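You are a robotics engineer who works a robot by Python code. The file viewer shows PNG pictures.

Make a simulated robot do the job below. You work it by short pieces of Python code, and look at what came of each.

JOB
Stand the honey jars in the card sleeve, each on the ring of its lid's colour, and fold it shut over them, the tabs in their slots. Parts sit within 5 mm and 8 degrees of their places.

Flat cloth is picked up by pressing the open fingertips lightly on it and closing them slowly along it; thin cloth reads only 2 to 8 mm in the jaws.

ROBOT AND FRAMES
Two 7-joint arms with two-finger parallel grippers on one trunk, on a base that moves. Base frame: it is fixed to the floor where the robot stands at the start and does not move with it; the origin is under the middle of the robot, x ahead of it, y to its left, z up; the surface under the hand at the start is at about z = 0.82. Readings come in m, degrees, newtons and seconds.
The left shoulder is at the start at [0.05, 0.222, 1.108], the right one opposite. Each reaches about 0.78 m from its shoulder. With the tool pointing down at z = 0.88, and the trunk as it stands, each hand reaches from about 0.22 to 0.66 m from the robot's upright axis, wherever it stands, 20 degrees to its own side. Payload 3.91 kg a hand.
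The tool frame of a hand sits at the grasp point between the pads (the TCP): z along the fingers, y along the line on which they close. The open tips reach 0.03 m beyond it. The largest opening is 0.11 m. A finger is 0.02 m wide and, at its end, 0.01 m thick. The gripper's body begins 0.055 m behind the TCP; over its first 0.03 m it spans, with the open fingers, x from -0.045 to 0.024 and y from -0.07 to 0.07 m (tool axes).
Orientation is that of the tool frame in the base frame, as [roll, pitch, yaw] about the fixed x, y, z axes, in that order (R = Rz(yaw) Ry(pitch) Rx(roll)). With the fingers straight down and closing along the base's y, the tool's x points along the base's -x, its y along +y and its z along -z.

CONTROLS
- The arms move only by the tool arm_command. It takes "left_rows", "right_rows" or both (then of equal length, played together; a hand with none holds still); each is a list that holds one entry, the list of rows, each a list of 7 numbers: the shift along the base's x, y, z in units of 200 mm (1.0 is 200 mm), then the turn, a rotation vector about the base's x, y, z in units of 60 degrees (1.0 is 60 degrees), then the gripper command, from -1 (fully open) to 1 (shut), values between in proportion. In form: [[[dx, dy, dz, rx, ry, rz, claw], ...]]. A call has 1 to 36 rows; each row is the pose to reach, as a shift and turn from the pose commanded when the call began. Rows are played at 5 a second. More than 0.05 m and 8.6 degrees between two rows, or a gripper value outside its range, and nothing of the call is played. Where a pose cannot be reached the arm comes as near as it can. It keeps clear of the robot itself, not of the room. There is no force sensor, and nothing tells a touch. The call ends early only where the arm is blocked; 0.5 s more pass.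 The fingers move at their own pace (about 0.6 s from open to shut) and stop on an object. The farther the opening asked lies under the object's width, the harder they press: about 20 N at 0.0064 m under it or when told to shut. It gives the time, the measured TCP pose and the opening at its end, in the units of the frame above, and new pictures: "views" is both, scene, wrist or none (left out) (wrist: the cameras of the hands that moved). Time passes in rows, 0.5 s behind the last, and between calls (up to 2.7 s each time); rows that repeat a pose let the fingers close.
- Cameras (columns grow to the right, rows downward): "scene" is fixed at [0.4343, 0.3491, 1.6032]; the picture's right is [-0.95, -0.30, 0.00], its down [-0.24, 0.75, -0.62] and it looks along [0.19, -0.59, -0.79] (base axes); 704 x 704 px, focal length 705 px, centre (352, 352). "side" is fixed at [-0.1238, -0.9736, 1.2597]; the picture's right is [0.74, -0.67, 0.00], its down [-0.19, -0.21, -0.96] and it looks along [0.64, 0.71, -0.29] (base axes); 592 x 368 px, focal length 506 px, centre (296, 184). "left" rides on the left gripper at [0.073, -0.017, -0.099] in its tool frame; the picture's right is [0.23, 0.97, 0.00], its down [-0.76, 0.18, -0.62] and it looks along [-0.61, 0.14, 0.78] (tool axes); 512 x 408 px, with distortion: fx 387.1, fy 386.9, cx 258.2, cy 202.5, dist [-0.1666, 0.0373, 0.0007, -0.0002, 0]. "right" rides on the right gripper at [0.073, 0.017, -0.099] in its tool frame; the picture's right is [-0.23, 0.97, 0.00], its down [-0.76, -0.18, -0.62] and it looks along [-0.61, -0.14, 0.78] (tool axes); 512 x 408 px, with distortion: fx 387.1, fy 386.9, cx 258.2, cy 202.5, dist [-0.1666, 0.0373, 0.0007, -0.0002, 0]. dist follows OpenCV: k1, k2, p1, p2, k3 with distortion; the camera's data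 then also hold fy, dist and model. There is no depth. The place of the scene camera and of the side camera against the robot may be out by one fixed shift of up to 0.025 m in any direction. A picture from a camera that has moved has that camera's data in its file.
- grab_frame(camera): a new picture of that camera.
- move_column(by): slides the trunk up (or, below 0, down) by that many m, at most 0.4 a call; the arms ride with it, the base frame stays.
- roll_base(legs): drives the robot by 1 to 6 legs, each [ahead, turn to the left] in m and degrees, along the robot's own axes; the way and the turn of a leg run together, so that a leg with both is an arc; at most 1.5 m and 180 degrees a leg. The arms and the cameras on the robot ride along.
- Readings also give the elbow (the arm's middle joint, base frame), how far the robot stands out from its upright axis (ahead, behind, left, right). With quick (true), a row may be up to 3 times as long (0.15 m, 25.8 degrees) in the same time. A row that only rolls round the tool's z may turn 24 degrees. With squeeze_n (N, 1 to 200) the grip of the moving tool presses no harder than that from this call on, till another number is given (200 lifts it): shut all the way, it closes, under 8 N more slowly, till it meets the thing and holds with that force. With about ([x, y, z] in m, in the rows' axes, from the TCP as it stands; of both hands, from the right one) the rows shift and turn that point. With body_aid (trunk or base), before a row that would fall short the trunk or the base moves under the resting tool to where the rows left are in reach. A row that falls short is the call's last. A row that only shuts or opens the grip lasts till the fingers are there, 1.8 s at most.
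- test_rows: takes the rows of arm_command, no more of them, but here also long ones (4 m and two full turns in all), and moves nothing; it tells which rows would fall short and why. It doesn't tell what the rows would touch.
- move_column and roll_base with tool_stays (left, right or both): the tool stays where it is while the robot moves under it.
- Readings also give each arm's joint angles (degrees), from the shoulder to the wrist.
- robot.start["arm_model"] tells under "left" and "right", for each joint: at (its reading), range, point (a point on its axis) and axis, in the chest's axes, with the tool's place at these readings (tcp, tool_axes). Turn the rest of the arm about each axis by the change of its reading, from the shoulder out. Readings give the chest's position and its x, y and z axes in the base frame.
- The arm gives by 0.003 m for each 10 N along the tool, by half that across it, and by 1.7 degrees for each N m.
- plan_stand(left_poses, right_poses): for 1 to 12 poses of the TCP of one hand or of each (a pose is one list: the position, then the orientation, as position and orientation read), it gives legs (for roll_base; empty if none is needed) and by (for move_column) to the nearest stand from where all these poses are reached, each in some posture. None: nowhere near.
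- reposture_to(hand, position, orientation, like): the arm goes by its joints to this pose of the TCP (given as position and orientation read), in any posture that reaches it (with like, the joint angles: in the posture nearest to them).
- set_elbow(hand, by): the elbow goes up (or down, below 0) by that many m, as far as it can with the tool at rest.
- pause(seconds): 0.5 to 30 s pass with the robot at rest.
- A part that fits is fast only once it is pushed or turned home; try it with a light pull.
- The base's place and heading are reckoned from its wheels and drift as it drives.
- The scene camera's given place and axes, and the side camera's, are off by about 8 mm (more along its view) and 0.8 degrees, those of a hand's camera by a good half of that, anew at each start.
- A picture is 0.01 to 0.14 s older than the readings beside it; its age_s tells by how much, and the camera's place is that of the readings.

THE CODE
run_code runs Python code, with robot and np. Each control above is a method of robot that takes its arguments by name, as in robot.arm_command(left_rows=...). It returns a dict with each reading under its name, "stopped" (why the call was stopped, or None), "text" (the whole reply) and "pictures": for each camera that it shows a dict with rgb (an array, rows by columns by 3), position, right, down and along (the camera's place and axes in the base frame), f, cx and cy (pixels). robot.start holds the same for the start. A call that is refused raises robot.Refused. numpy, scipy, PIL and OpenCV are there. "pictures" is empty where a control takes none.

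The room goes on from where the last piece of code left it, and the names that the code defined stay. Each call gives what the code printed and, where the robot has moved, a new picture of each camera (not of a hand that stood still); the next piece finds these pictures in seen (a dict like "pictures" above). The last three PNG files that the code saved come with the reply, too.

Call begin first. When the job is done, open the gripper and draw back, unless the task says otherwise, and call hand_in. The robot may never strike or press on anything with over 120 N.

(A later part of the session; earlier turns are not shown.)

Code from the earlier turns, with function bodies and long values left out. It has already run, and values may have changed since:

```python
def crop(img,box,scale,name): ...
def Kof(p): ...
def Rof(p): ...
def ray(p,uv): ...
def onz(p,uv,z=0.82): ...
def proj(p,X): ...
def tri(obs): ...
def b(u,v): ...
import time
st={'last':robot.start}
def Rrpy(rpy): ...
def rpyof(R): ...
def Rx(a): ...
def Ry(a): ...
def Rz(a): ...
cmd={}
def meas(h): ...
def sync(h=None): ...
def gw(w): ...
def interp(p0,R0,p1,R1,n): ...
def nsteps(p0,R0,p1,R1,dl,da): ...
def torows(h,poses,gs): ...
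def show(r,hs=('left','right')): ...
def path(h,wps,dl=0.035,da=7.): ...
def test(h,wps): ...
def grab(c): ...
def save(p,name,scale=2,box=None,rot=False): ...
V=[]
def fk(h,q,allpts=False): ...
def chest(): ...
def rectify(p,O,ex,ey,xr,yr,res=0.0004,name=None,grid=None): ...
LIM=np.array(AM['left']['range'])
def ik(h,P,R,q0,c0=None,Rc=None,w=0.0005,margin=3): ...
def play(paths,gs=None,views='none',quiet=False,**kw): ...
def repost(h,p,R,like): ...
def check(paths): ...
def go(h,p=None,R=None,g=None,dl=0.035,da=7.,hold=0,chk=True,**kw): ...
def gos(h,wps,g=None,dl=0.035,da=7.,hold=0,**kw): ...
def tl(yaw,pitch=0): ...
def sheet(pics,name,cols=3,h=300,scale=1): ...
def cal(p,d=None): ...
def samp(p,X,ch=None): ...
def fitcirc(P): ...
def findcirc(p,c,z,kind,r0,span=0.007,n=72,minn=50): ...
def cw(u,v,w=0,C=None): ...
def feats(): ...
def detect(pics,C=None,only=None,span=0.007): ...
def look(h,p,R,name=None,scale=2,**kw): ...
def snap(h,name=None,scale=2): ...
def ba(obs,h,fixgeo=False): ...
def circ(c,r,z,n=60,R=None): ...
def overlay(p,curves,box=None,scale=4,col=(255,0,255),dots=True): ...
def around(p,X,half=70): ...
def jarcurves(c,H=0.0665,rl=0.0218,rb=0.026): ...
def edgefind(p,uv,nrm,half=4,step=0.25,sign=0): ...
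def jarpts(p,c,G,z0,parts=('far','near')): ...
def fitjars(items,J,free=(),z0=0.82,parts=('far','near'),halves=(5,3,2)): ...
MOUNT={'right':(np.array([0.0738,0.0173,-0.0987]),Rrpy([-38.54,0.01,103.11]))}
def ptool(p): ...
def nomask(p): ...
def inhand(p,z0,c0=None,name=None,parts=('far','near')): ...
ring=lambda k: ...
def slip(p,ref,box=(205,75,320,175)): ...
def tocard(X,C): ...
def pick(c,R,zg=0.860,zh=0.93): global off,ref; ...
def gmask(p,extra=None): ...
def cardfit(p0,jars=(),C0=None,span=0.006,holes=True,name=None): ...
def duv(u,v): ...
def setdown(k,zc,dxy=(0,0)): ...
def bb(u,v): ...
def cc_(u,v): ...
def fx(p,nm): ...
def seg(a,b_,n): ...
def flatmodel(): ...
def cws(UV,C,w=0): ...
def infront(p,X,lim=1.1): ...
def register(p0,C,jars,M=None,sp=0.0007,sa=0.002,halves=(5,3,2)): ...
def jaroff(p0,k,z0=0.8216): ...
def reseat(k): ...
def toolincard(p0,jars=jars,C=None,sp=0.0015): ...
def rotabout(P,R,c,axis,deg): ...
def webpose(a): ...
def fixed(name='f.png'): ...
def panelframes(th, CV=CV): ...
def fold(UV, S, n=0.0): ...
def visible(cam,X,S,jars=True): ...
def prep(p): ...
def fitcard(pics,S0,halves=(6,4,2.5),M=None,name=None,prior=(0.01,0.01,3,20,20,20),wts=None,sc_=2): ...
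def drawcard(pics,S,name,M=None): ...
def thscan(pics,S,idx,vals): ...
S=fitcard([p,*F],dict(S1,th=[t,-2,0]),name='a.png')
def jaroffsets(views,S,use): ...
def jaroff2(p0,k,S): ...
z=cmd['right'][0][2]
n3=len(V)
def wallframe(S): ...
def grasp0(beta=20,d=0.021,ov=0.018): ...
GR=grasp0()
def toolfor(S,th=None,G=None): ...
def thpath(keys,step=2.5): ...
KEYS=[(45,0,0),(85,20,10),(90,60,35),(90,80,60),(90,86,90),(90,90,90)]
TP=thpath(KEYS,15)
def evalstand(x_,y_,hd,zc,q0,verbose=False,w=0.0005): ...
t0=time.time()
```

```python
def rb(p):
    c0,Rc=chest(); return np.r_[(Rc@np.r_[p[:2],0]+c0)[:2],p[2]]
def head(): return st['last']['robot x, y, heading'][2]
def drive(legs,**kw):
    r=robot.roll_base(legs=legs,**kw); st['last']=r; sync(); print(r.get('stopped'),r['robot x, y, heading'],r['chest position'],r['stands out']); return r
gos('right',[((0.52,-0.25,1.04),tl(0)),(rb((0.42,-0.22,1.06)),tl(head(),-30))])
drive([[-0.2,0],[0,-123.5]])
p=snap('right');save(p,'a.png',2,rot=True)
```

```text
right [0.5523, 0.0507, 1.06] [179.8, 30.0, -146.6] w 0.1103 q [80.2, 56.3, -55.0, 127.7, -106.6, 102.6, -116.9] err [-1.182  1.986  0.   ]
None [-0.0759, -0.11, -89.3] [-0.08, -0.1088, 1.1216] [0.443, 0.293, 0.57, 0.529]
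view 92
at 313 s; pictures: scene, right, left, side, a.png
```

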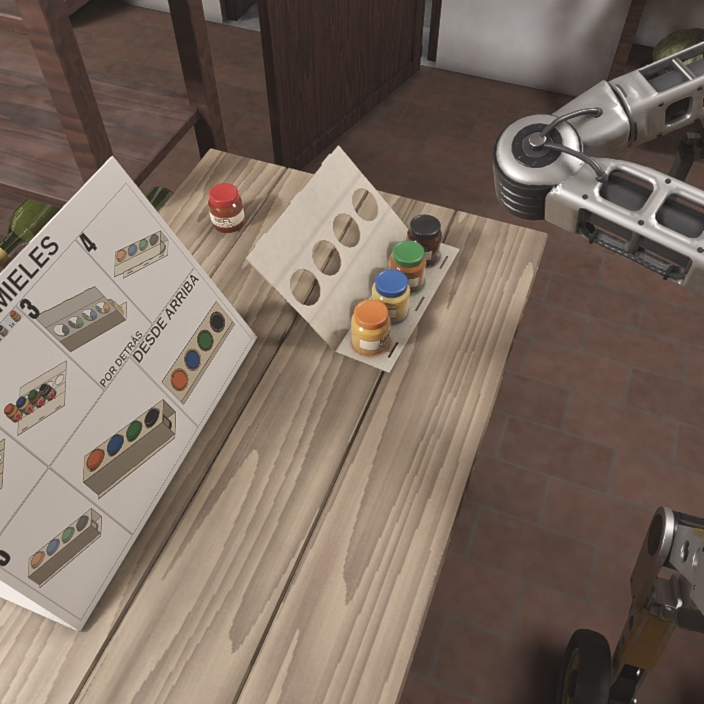

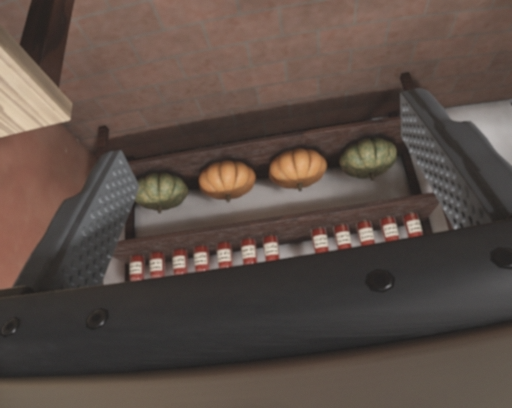

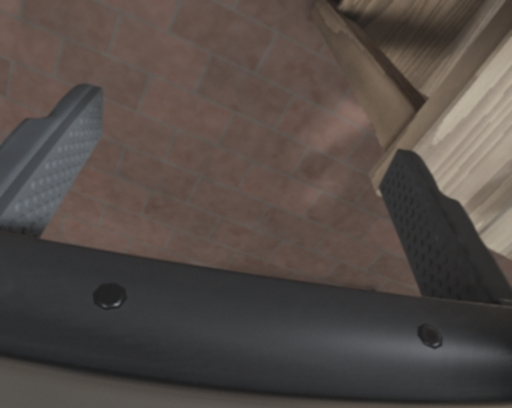

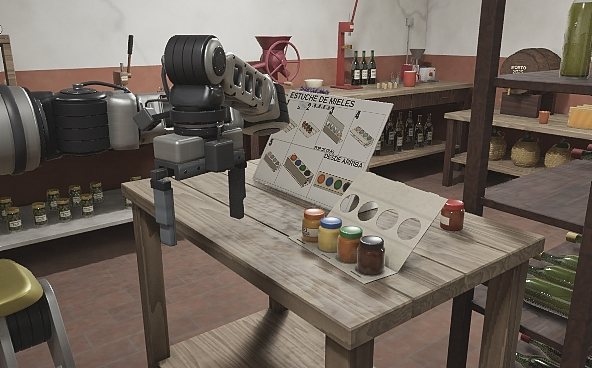

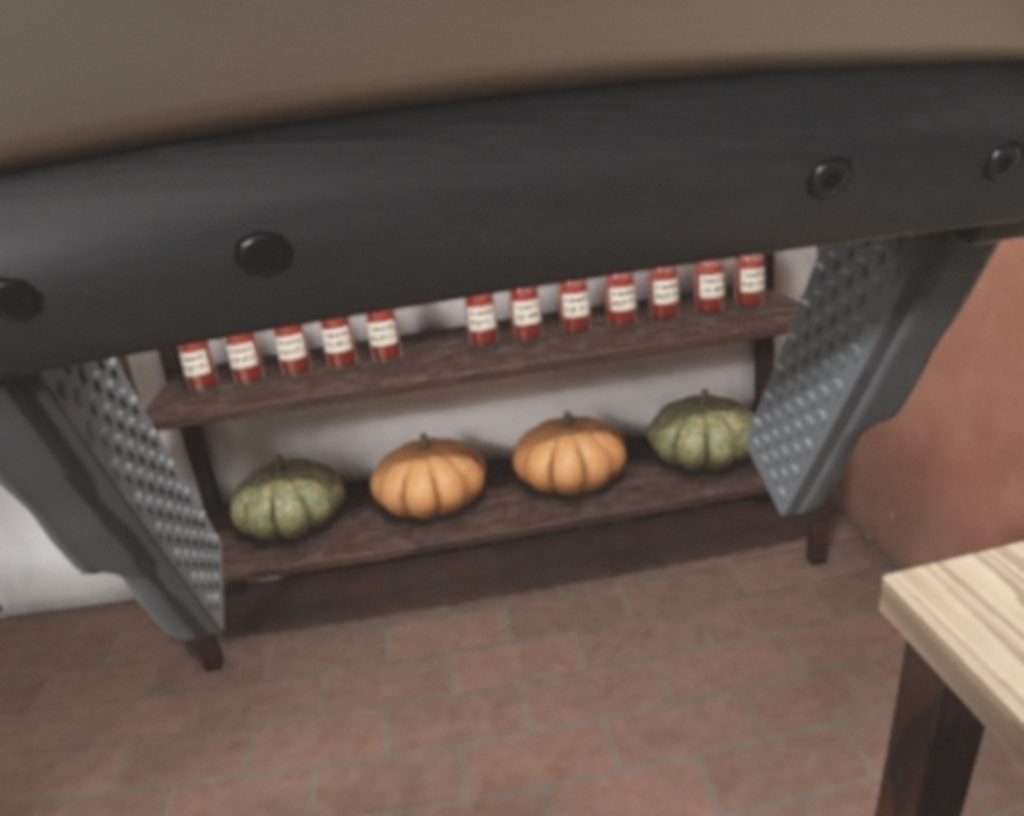

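```python
q=cal(V[-1])
for z in (0.75,0.82,0.9): print(z,onz(q,(70,103),z),onz(q,(0,35),z))
print('shelf feet',onz(q,(103,127),0),onz(q,(406,74),0))
look('right',rb((0.36,-0.26,1.08)),tl(head()-50,-25)); save(V[-1],'a.png',2,rot=True)
```

```text
0.75 [-0.5865 -0.8031  0.75  ] [-0.5869 -0.6592  0.75  ]
0.82 [-0.5269 -0.7281  0.82  ] [-0.5273 -0.612   0.82  ]
0.9 [-0.4588 -0.6424  0.9   ] [-0.4591 -0.558   0.9   ]
shelf feet [-1.1889 -1.8317  0.    ] [ 0.2797 -1.9119  0.    ]
right [-0.3359, -0.4725, 1.0819] [-179.8, 25.3, 40.5] w 0.1103 q [112.5, 57.4, -85.1, 128.2, -88.1, 114.0, -62.8] err [-0.642 -0.33   1.9  ]
view 93
at 315 s; pictures: scene, right, side, a.png
```

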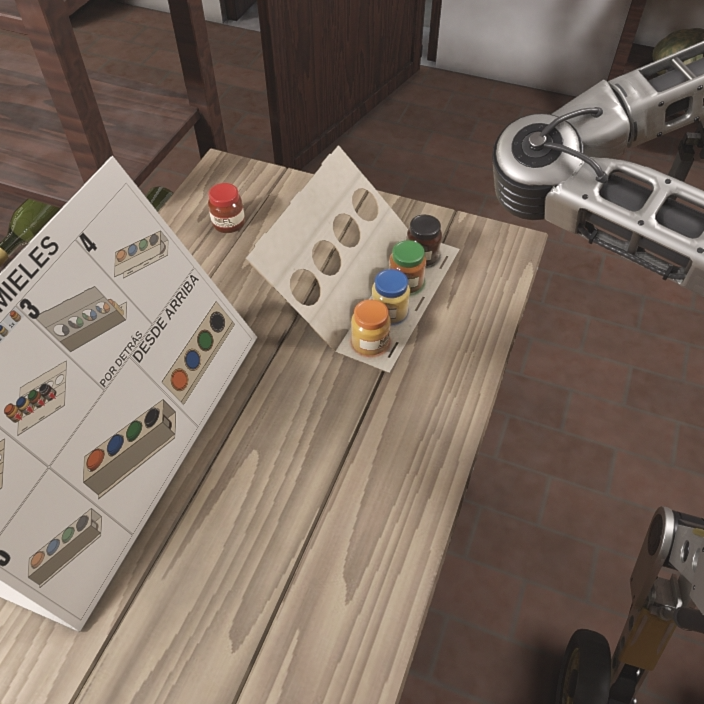

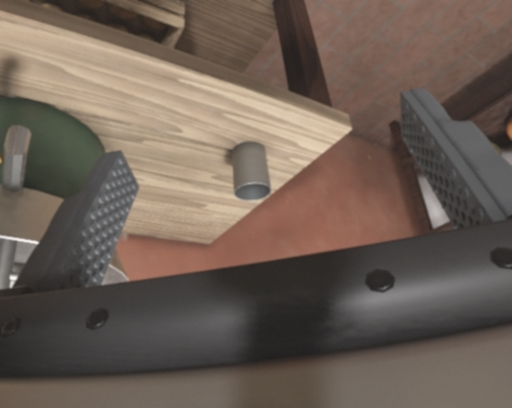

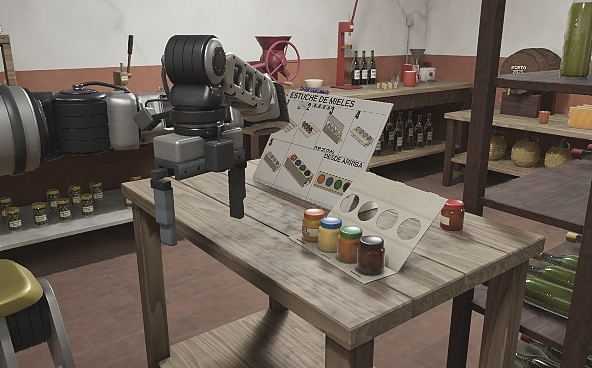

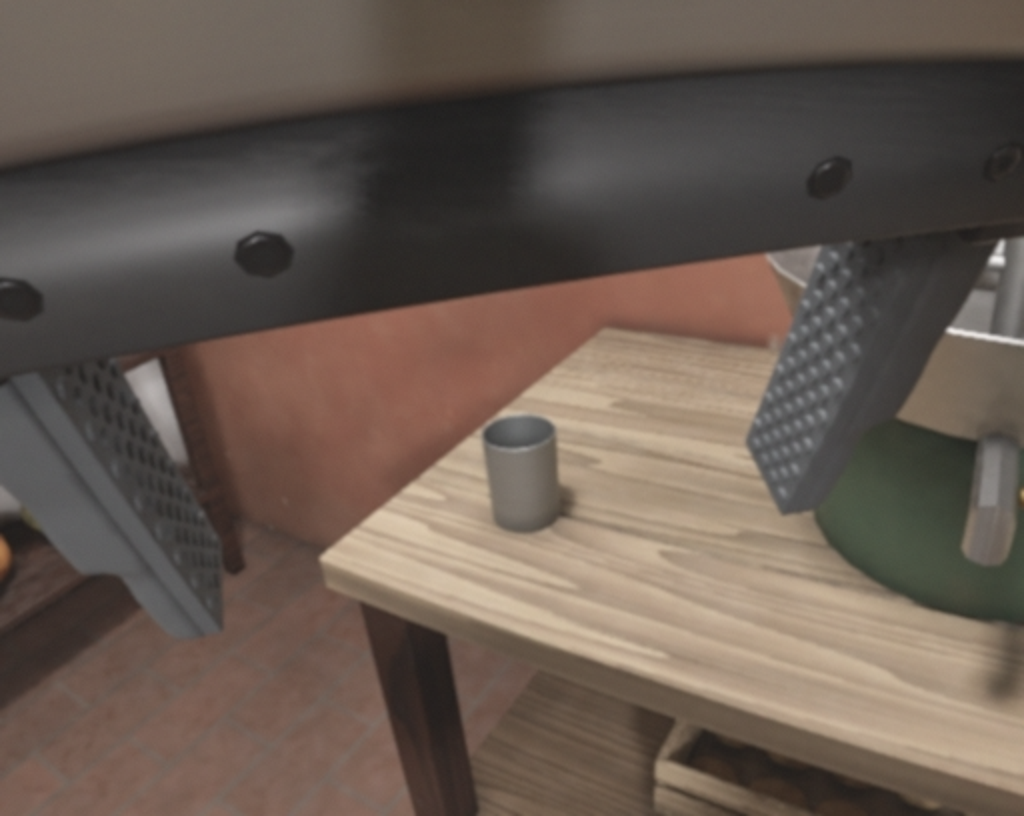

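```python
q2=cal(V[-1]); X,e=tri([(q,(70,103)),(q2,(349,128))]); print(X,e)
zt=X[2]
print('edge',onz(q2,(0,15),zt),'cup',onz(q2,(249,150),zt),'melon',onz(q2,(60,105),zt+0.02),'knife',onz(q2,(18,128),zt+0.1),onz(q2,(18,128),zt+0.2))
print(st['last']['right_elbow'],st['last']['stands out'])
look('right',rb((0.36,-0.26,1.08)),tl(head()-105,-25)); save(V[-1],'a.png',2,rot=True)
```

```text
[-0.4568 -0.6496  0.9087] [0.011385980030585326, 0.011385980030585508]
edge [-0.4473 -0.3498  0.9087] cup [-0.536  -0.588   0.9087] melon [-0.5054 -0.3996  0.9287] knife [-0.4328 -0.3842  1.0087] [-0.2895 -0.4053  1.1087]
[-0.5399, -0.3281, 1.1906] [0.424, 0.293, 0.57, 0.522]
right [-0.3373, -0.4731, 1.0794] [-179.8, 25.3, -14.2] w 0.1103 q [134.7, 44.4, -118.7, 112.4, -67.1, 108.0, -17.6] err [-0.886 -0.726 -0.6  ]
view 94
at 317 s; pictures: scene, right, side, a.png
```

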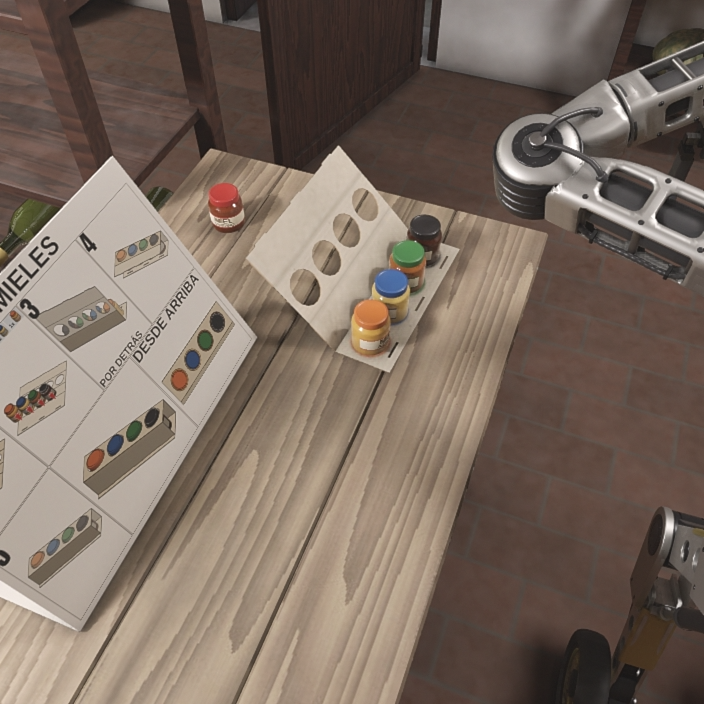

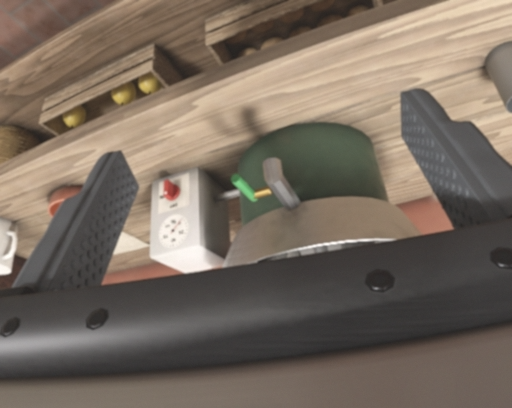

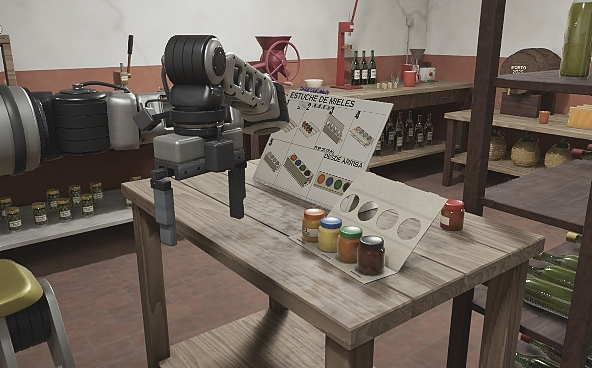

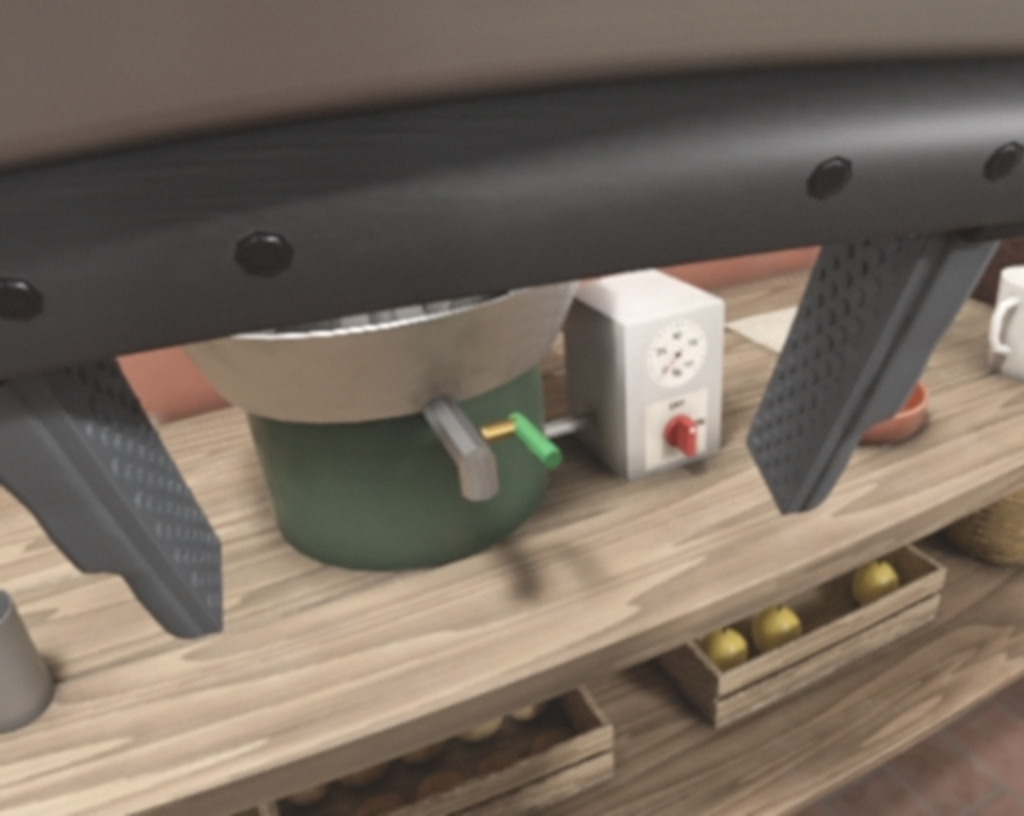

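```python
print(st['last']['right_elbow'],st['last']['stands out'])
drive([[0,8],[0.85,0]])
gos('right',[(rb((0.40,-0.24,1.07)),tl(head(),-30))])
x_,y_,hd=st['last']['robot x, y, heading']
goal=np.array([0.43,-0.895]); pre=goal-0.28*np.array([np.cos(np.radians(68)),np.sin(np.radians(68))])
d=pre-[x_,y_]; a=np.degrees(np.arctan2(d[1],d[0])); print(pre,a)
drive([[0,float(a-hd)],[float(np.linalg.norm(d)),0]])
x_,y_,hd=st['last']['robot x, y, heading']; d=goal-[x_,y_]; a=np.degrees(np.arctan2(d[1],d[0])); print(d,a)
drive([[0,float(a-hd)]])
```

```text
[-0.4998, -0.3334, 1.2714] [0.439, 0.293, 0.57, 0.488]
None [0.0454, -0.9282, -81.5] [0.0442, -0.926, 1.1208] [0.438, 0.293, 0.57, 0.488]
right [-0.1331, -1.3602, 1.071] [-179.7, 29.8, 98.8] w 0.1103 q [130.9, 66.1, -109.0, 130.4, -92.4, 80.5, -116.4] err [ 0.172 -2.776  1.   ]
[ 0.3251 -1.1546] -38.95130511720401
None [0.3159, -1.1582, -40.5] [0.3172, -1.1571, 1.1221] [0.425, 0.293, 0.571, 0.55]
[0.1141 0.2632] 66.56275494420815
None [0.3151, -1.1551, 66.3] [0.3174, -1.1572, 1.122] [0.426, 0.293, 0.571, 0.55]
at 335 s; pictures: scene, right, left, side
```

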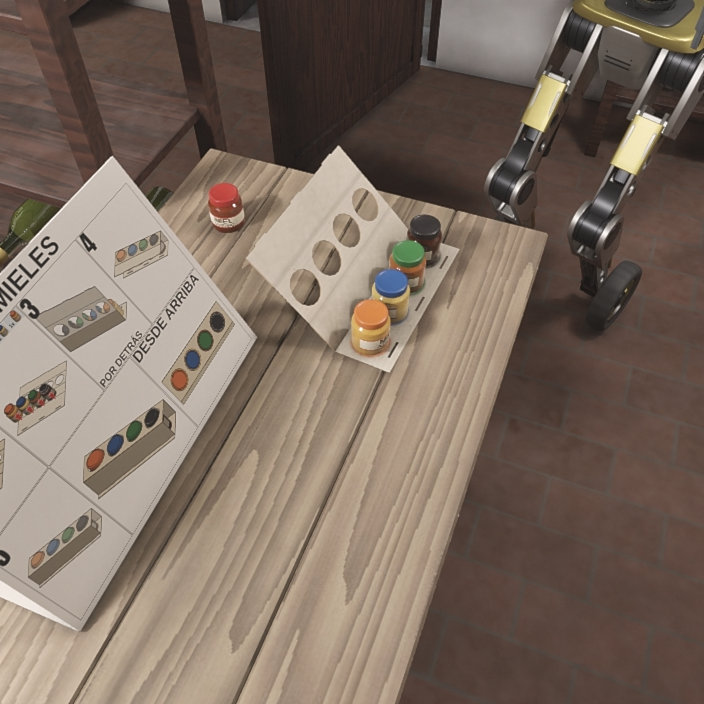

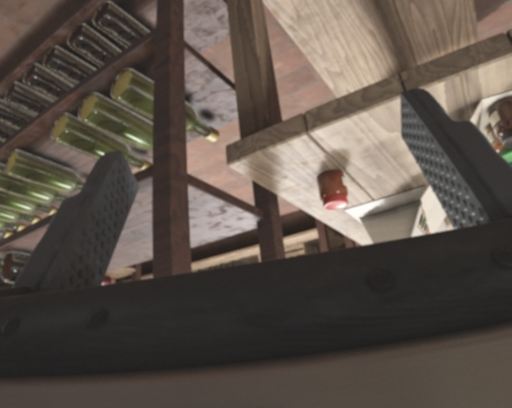

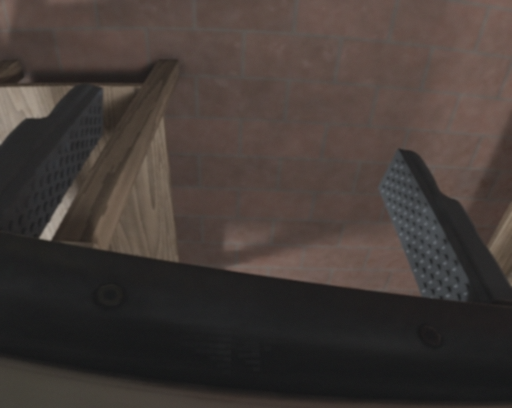

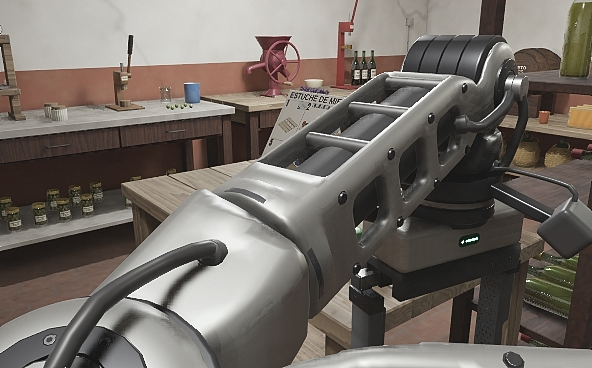

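```python
p=snap('right');q=cal(p)
print(onz(q,(227,148),0.82),'vs (0.977,-0.5505)',onz(q,(336,204),0.881),'vs (0.8696,-0.3806)')
Pg,Rg=toolfor(S); Ppre=Pg-Rg[:,2]*0.10+[0,0,0.04]
c0=np.array([0.43,-0.895,1.12]);Rc=Rz(66.5)
ql,e,a=ik('right',Ppre,Rg,[25,22,-64,105,-70,-62,135],c0,Rc);print(ql,e)
c1,Rc1=chest(); Pn=c1+Rc1@(Rc.T@(Ppre-c0)); Rn=Rc1@Rc.T@Rg; print(Pn,rpyof(Rn),cmd['right'][0])
r=repost('right',Pn,Rn,ql); print(r['text'])
```

```text
view 95
[ 0.9443 -0.574   0.82  ] vs (0.977,-0.5505) [ 0.8677 -0.3677  0.881 ] vs (0.8696,-0.3806)
[ 13.9374  25.9801 -68.7683 121.3054 -78.3465 -71.8464 130.6718] 6.219185817920403e-09
[ 0.5323 -0.8204  0.9375] [ 71.7734  40.6879 144.4919] [ 0.7002 -0.8854  1.0694]
Traceback (most recent call last):
  File "code59", line 8, in <module>
    r=repost('right',Pn,Rn,ql); print(r['text'])
  File "code8", line 27, in repost
    r=robot.reposture_to(hand=h,position=[float(x) for x in p],orientation=[float(x) for x in rpyof(R)],like=[float(x) for x in like])
Refused: it found no way there; nothing moved
at 335 s; pictures: scene, side
```

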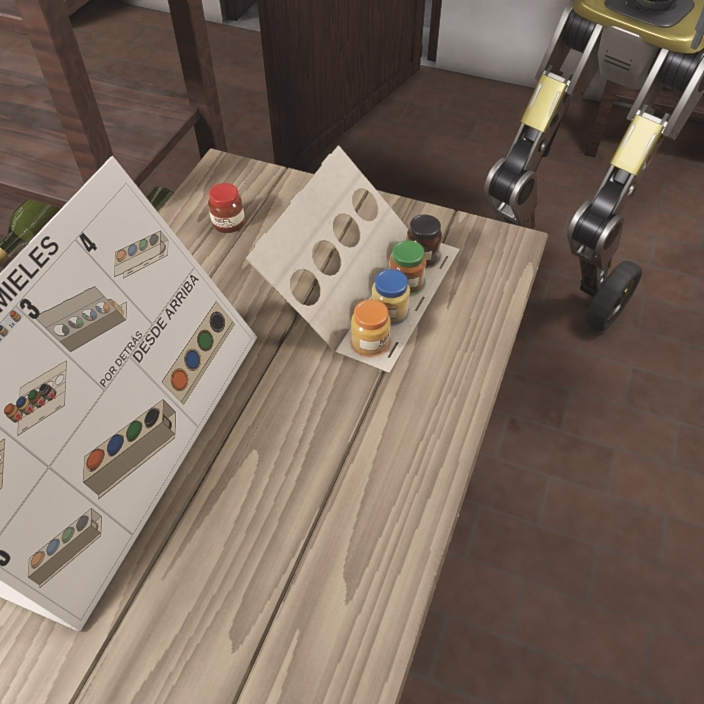

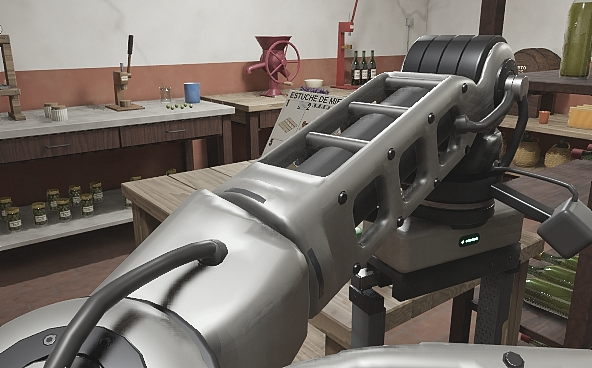

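```python
q0=np.array(st['last']['right_joint angles']); print(q0)
def fkw(h,q):
    c1,Rc1=chest();P,R,pts,_=fk(h,q,True);return c1+Rc1@P,Rc1@R,(pts@Rc1.T+c1),P
steps=[q0,[90,55,-90,112,-85,40,-60],[55,42,-78,112,-80,-15,30],ql]
for a,b_ in zip(steps[:-1],steps[1:]):
    for t in (0,0.33,0.66,1):
        qq=np.array(a)+(np.array(b_)-np.array(a))*t; P,R,pts,Pl=fkw('right',qq); print(qq.round(0),'tcp',P.round(2),'chest',Pl.round(2),'elbow',pts[3].round(2))
```

```text
[ 130.7   65.9 -108.9  130.4  -92.5   80.6 -116. ]
[ 131.   66. -109.  130.  -92.   81. -116.] tcp [ 0.7  -0.89  1.07] chest [ 0.4  -0.24 -0.05] elbow [ 0.83 -1.21  1.21]
[ 117.   62. -103.  124.  -90.   67.  -98.] tcp [ 0.66 -0.84  1.04] chest [ 0.43 -0.19 -0.08] elbow [ 0.83 -1.17  1.19]
[104.  59. -96. 118. -88.  54. -79.] tcp [ 0.63 -0.8   1.02] chest [ 0.46 -0.14 -0.1 ] elbow [ 0.83 -1.14  1.16]
[ 90.  55. -90. 112. -85.  40. -60.] tcp [ 0.6  -0.75  1.  ] chest [ 0.48 -0.1  -0.12] elbow [ 0.83 -1.12  1.12]
[ 90  55 -90 112 -85  40 -60] tcp [ 0.6  -0.75  1.  ] chest [ 0.48 -0.1  -0.12] elbow [ 0.83 -1.12  1.12]
[ 78.  51. -86. 112. -83.  22. -30.] tcp [ 0.54 -0.74  1.  ] chest [ 0.47 -0.04 -0.13] elbow [ 0.82 -1.1   1.08]
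[ 67.  46. -82. 112. -82.   4.  -1.] tcp [ 0.5  -0.73  1.  ] chest [ 0.47  0.   -0.12] elbow [ 0.81 -1.09  1.04]
[ 55  42 -78 112 -80 -15  30] tcp [ 0.49 -0.72  1.01] chest [ 0.47  0.01 -0.12] elbow [ 0.79 -1.1   0.99]
[ 55.  42. -78. 112. -80. -15.  30.] tcp [ 0.49 -0.72  1.01] chest [ 0.47  0.01 -0.12] elbow [ 0.79 -1.1   0.99]
[ 41.  37. -75. 115. -79. -34.  63.] tcp [ 0.49 -0.74  1.  ] chest [ 0.45  0.01 -0.12] elbow [ 0.76 -1.11  0.94]
[ 28.  31. -72. 118. -79. -53.  96.] tcp [ 0.5  -0.77  0.98] chest [ 0.43 -0.02 -0.14] elbow [ 0.72 -1.14  0.89]
[ 14.  26. -69. 121. -78. -72. 131.] tcp [ 0.53 -0.82  0.94] chest [ 0.39 -0.06 -0.18] elbow [ 0.67 -1.18  0.86]
at 335 s; pictures: none, as the robot has not moved
```

```python
for qq in steps[1:]:
    P,R,_,_=fkw('right',qq); repost('right',P,R,qq)
gos('left',[(rb((0.33,0.20,1.06)),tl(head()-20,-15))])
drive([[0.18,0]])
p=snap('right','a.png');pl=snap('left','b.png')
print(st['last']['text'])
```

```text
right [0.5968, -0.7548, 1.0006] [136.0, -27.1, -167.6] w 0.1103 q [89.7, 54.8, -89.1, 111.8, -84.9, 40.7, -60.0] err [-0.879  -0.2363  0.2324]
Traceback (most recent call last):
  File "code61", line 3, in <module>
    P,R,_,_=fkw('right',qq); repost('right',P,R,qq)
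                             ~~~~~~^^^^^^^^^^^^^^^^
  File "code8", line 27, in repost
    r=robot.reposture_to(hand=h,position=[float(x) for x in p],orientation=[float(x) for x in rpyof(R)],like=[float(x) for x in like])
Refused: it found no way there; nothing moved
at 337 s; pictures: scene, right, side
```

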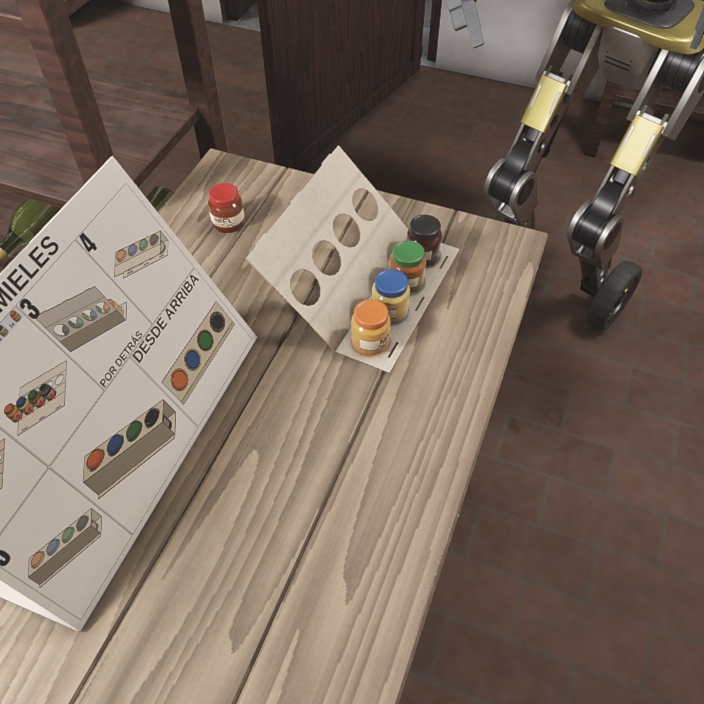

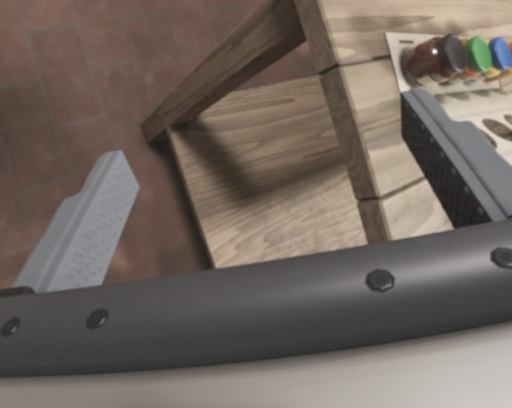

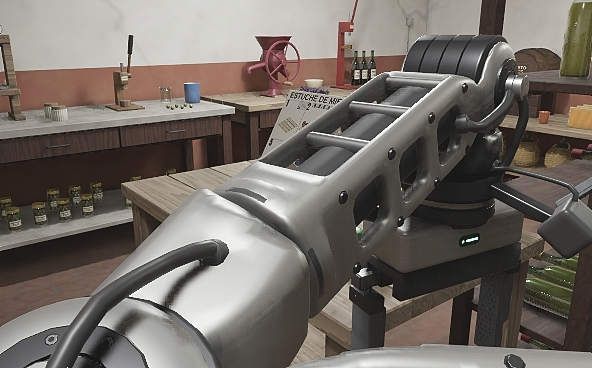

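```python
def tryq(h,qq):
    P,R,_,Pl=fkw(h,qq)
    try: repost(h,P,R,qq); return True
    except robot.Refused as e: print(np.round(qq),Pl.round(2),e); return False
for qq in (ql,[45,45,-70,105,-80,-50,60],[60,55,-75,100,-85,-45,-40],[70,55,-80,100,-85,40,30]):
    if tryq('right',qq): break
```

```text
[ 14.  26. -69. 121. -78. -72. 131.] [ 0.39 -0.06 -0.18] it found no way there; nothing moved
[ 45  45 -70 105 -80 -50  60] [ 0.54 -0.14 -0.1 ] it found no way there; nothing moved
[ 60  55 -75 100 -85 -45 -40] [ 0.58 -0.21 -0.02] it found no way there; nothing moved
right [0.6582, -0.7427, 0.9038] [-138.2, -25.9, 62.2] w 0.1103 q [71.0, 55.1, -81.6, 99.8, -84.0, 39.2, 29.5] err [-0.5807 -0.0204 -0.9192]
at 339 s; pictures: scene, right, side
```

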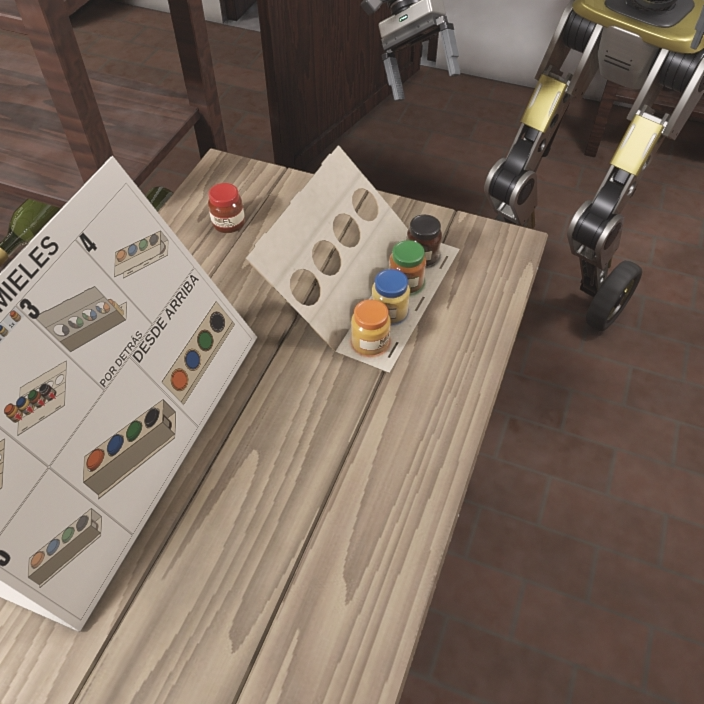

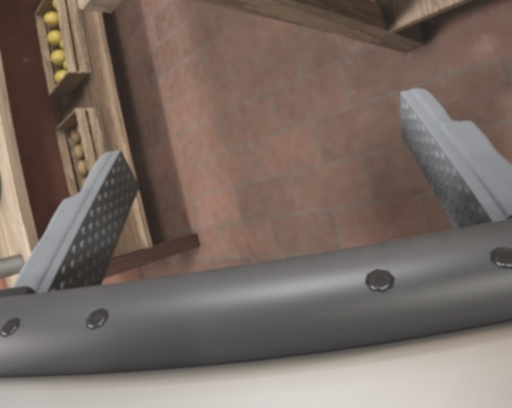

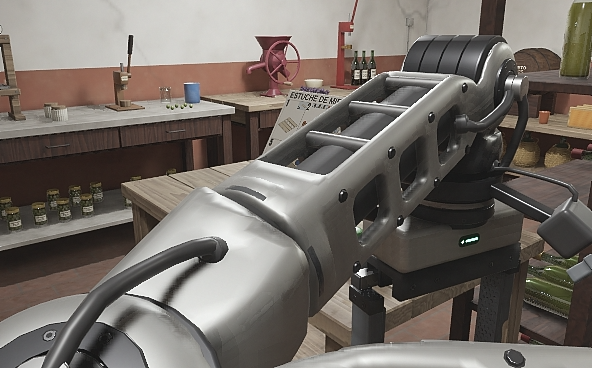

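```python
def jpath(h,qs,step=5):
    q=np.array(st['last'][h+'_joint angles']);out=[]
    for b_ in qs:
        b_=np.array(b_,float);n=max(1,int(np.ceil(np.abs(b_-q).max()/step)))
        out+=[fkw(h,q+(b_-q)*t)[:2] for t in np.arange(1,n+1)/n];q=b_
    return out
q=np.array(st['last']['right_joint angles']);q2=q.copy();q2[5]=-40
P_=jpath('right',[q2],5); print([p[0].round(2).tolist() for p in P_[::4]]); check({'right':P_}); r=play({'right':P_})
```

```text
[[0.66, -0.73, 0.92], [0.66, -0.7, 0.97], [0.68, -0.68, 1.03], [0.7, -0.68, 1.09]]
right [0.7203, -0.6976, 1.1359] [-50.7, -32.4, -16.3] w 0.1103 q [39.2, 41.7, -35.1, 100.1, -111.1, -14.3, 36.2] err [-0.8783  1.074   0.9921]
at 344 s; pictures: scene, right, side
```

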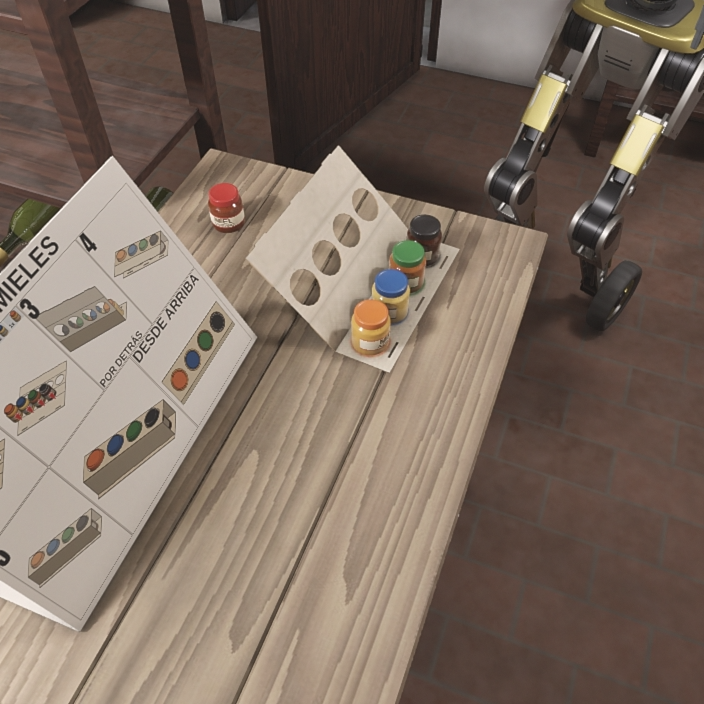

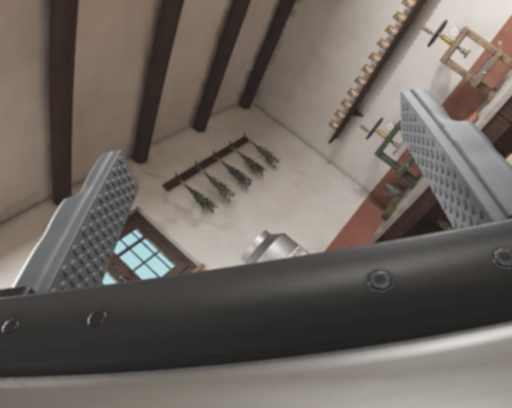

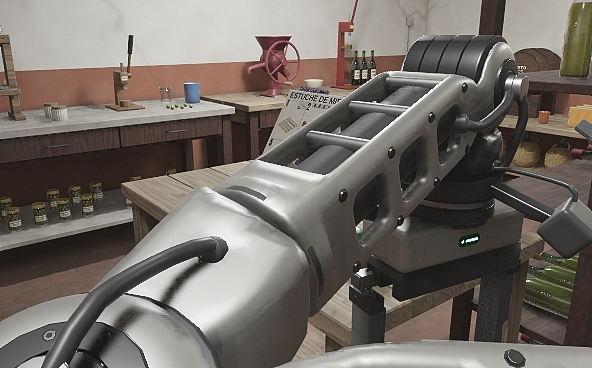

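```python
ok=tryq('right',ql)
if not ok:
    q=np.array(st['last']['right_joint angles'])
    P_=jpath('right',[[30,35,-55,110,-90,-50,70],ql],4); check({'right':P_}); r=play({'right':P_})
print(st['last']['text'])
```

```text
right [0.5329, -0.8211, 0.9377] [72.0, 40.6, 144.6] w 0.1103 q [15.1, 26.4, -70.1, 121.6, -77.6, -73.1, 130.7] err [0.4697 0.445  0.869 ]
t: 346.0
left_position: [0.1805, -0.7683, 1.0302]
left_orientation: [179.8, 0.1, -103.3]
left_gripper_width: 0.1101
left_joint angles: [88.3, 74.8, -64.4, 131.5, -74.1, 108.0, -110.5]
left_elbow: [-0.087, -0.8201, 1.1227]
right_position: [0.5329, -0.8211, 0.9377]
right_orientation: [72.0, 40.6, 144.6]
right_gripper_width: 0.1103
right_joint angles: [15.1, 26.4, -70.1, 121.6, -77.6, -73.1, 130.7]
right_elbow: [0.6801, -1.1768, 0.8562]
trunk travel left (down, up): [-0.363, 0.119]
robot x, y, heading: [0.3151, -1.1551, 66.3]
stands out: [0.436, 0.293, 0.57, 0.402]
chest position: [0.3173, -1.1583, 1.1209]
chest axes: [[0.4001, 0.9165, 0.0], [-0.9165, 0.4001, 0.0], [0.0, 0.0, 1.0]]
at 346 s; pictures: scene, right, side
```

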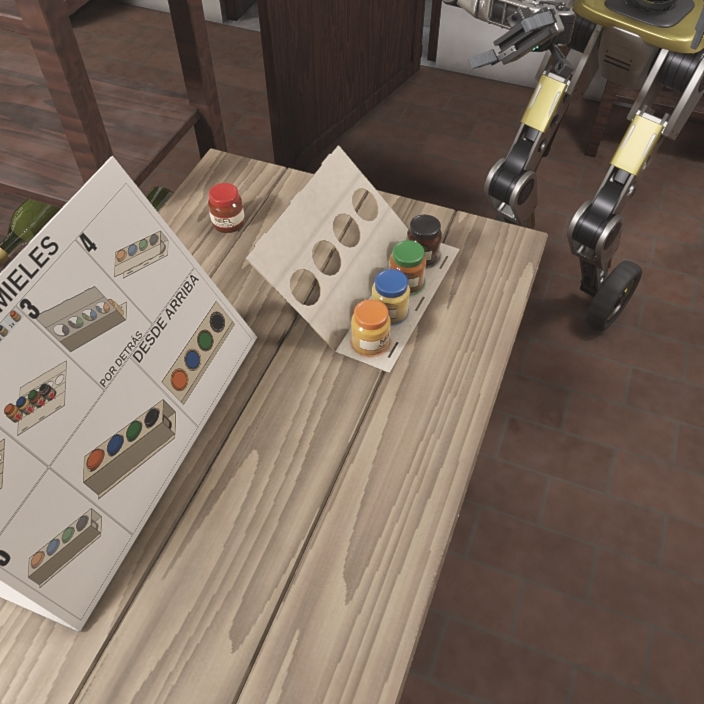

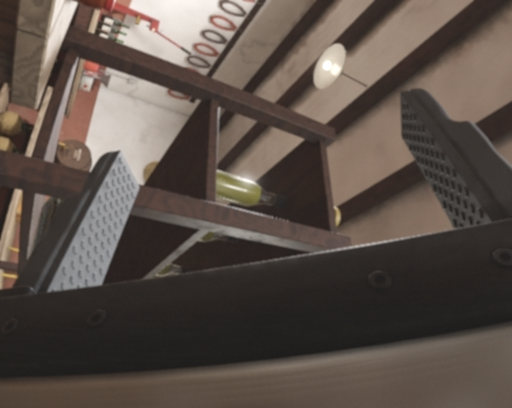

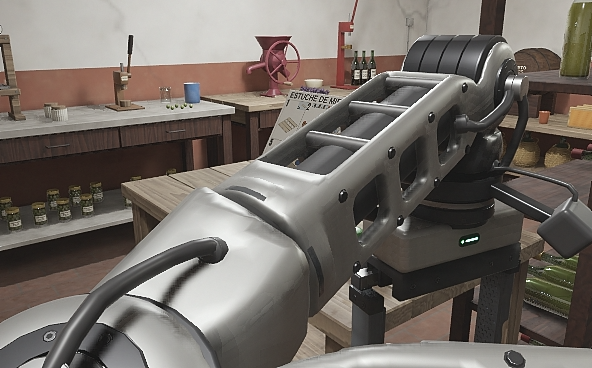

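```python
gos('left',[(rb((0.33,0.20,1.06)),tl(head()-10,-10))])
drive([[0.20,0]])
look('left',(0.42,-0.50,1.06),tl(45,0),'a.png')
```

```text
left [0.2682, -0.7764, 1.0588] [-179.9, 9.9, -123.4] w 0.1101 q [96.2, 57.9, -67.0, 131.2, -77.4, 104.5, -114.9] err [ 2.167 -0.565 -1.2  ]
None [0.3959, -0.982, 66.0] [0.3962, -0.9824, 1.1218] [0.436, 0.293, 0.53, 0.402]
left [0.4219, -0.5002, 1.0589] [-179.9, -0.1, -135.3] w 0.1101 q [102.8, 39.3, -83.6, 95.3, -78.5, 103.4, -143.5] err [ 1.9 -0.2 -1.1]
view 96
at 351 s; pictures: scene, right, left, side, a.png
```

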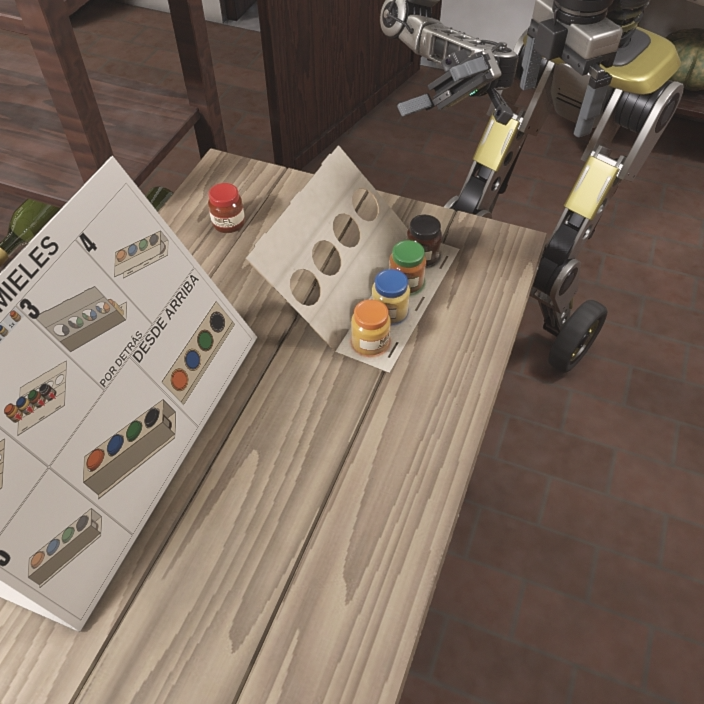

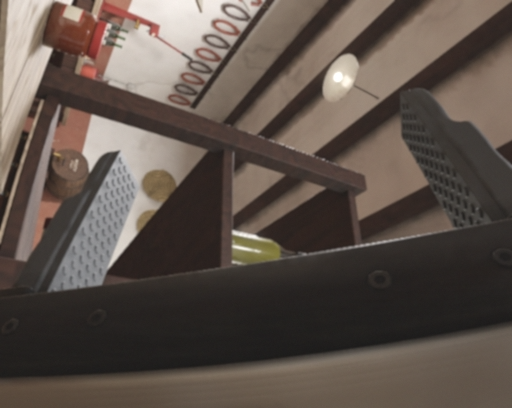

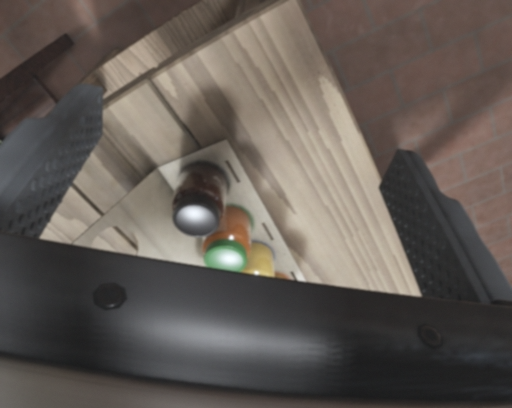

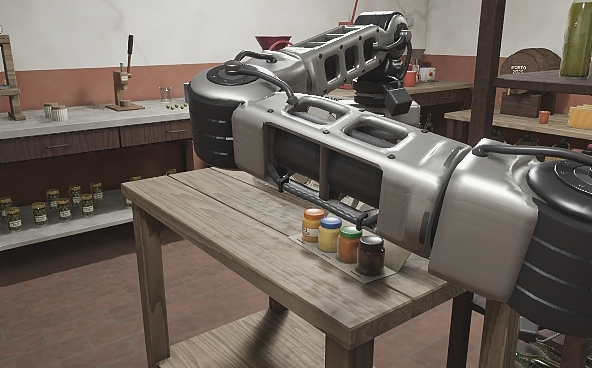

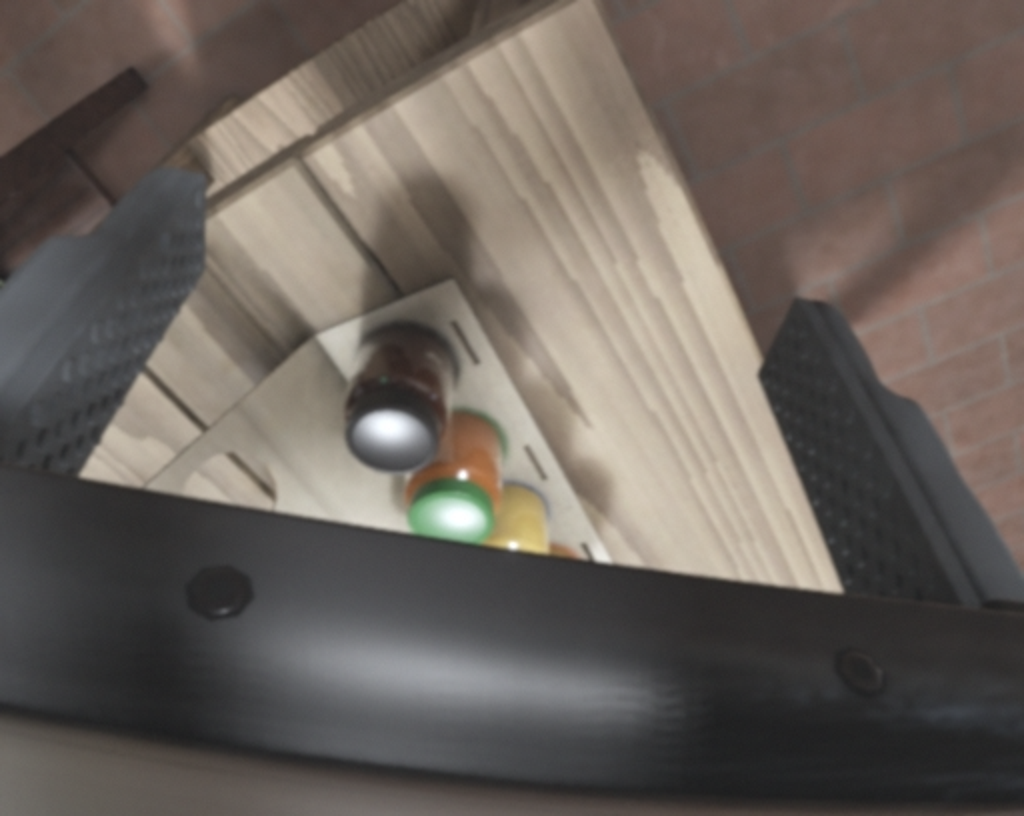

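```python
MOUNT['left']=(np.array([0.0738,-0.0173,-0.0987]),Rrpy([-38.54,0.0,76.89]))
p=V[-1];P,R=p['tcp'];print(R.T@(p['position']-P),rpyof(R.T@Rof(p)))
q=cal(p)
A=onz(q,(227,139.5),0.8216);B=onz(q,(305,281),0.8216);Cc=onz(q,(157,168),0.8216)
print(A,fold([(-0.13,-0.0457)],S),Cc,fold([(-0.13,0.0352)],S),np.degrees(np.arctan2(*(B-A)[[1,0]])),90+S['a'])
print('table edge',onz(q,(288,0)),onz(q,(104,108)))
```

```text
[ 0.0737 -0.0192 -0.1002] [-38.6559   0.0452  76.7157]
[ 0.5096 -0.4216  0.8216] [[ 0.5059 -0.4304  0.8211]] [ 0.5915 -0.4334  0.8216] [[ 0.5858 -0.4425  0.8211]] 81.58353877846356 81.35
table edge [ 0.3932 -0.5033  0.82  ] [ 0.591  -0.5148  0.82  ]
at 351 s; pictures: none, as the robot has not moved
```

```python
drive([[0.09,0]])
S_old=dict(S); Sn=dict(S,o=S['o']+[0.005,0.009,0],a=S['a']+0.2)
nL=len(V)
for p,R in [((0.53,-0.40,1.02),tl(45,0)),((0.51,-0.33,0.99),tl(20,0)),((0.45,-0.36,0.93),tl(30,-25)),((0.55,-0.43,0.99),tl(80,0)),((0.50,-0.37,0.97),tl(60,12))]:
    try: look('left',p,R)
    except RuntimeError as e: print(e)
sheet(V[nL:],'a.png')
```

```text
None [0.4276, -0.9036, 66.1] [0.4292, -0.9031, 1.1219] [0.499, 0.293, 0.46, 0.402]
left [0.5315, -0.3981, 1.02] [-179.9, 0.0, -135.1] w 0.1101 q [98.6, 25.5, -86.1, 79.7, -83.6, 98.7, -146.4] err [1.5 1.9 0. ]
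view 97
left hand would fall short: row 3, 4 (row 3: joint 7 at its end (1 is at the shoulder); short by 0.006 m and 2.0 degrees; another posture of the arm reaches the last pose; with body_aid the robot looks for a place from which the rows are in reach)
would fall short; nothing moved
left [0.4492, -0.3576, 0.9304] [179.9, 25.1, -149.9] w 0.1101 q [83.6, 54.6, -85.4, 103.5, -99.6, 65.8, -166.1] err [-0.8  2.4  0.4]
view 98
left [0.5489, -0.4308, 0.9904] [-180.0, 0.2, -100.0] w 0.1101 q [95.9, 24.0, -86.7, 85.5, -85.1, 96.1, -104.3] err [-1.1 -0.8  0.4]
view 99
left [0.4992, -0.3699, 0.9694] [-179.9, -12.0, -119.7] w 0.1101 q [92.8, 24.0, -87.6, 66.1, -81.8, 103.8, -142.7] err [-0.8  0.1 -0.6]
view 100
at 359 s; pictures: scene, right, left, side, a.png
```

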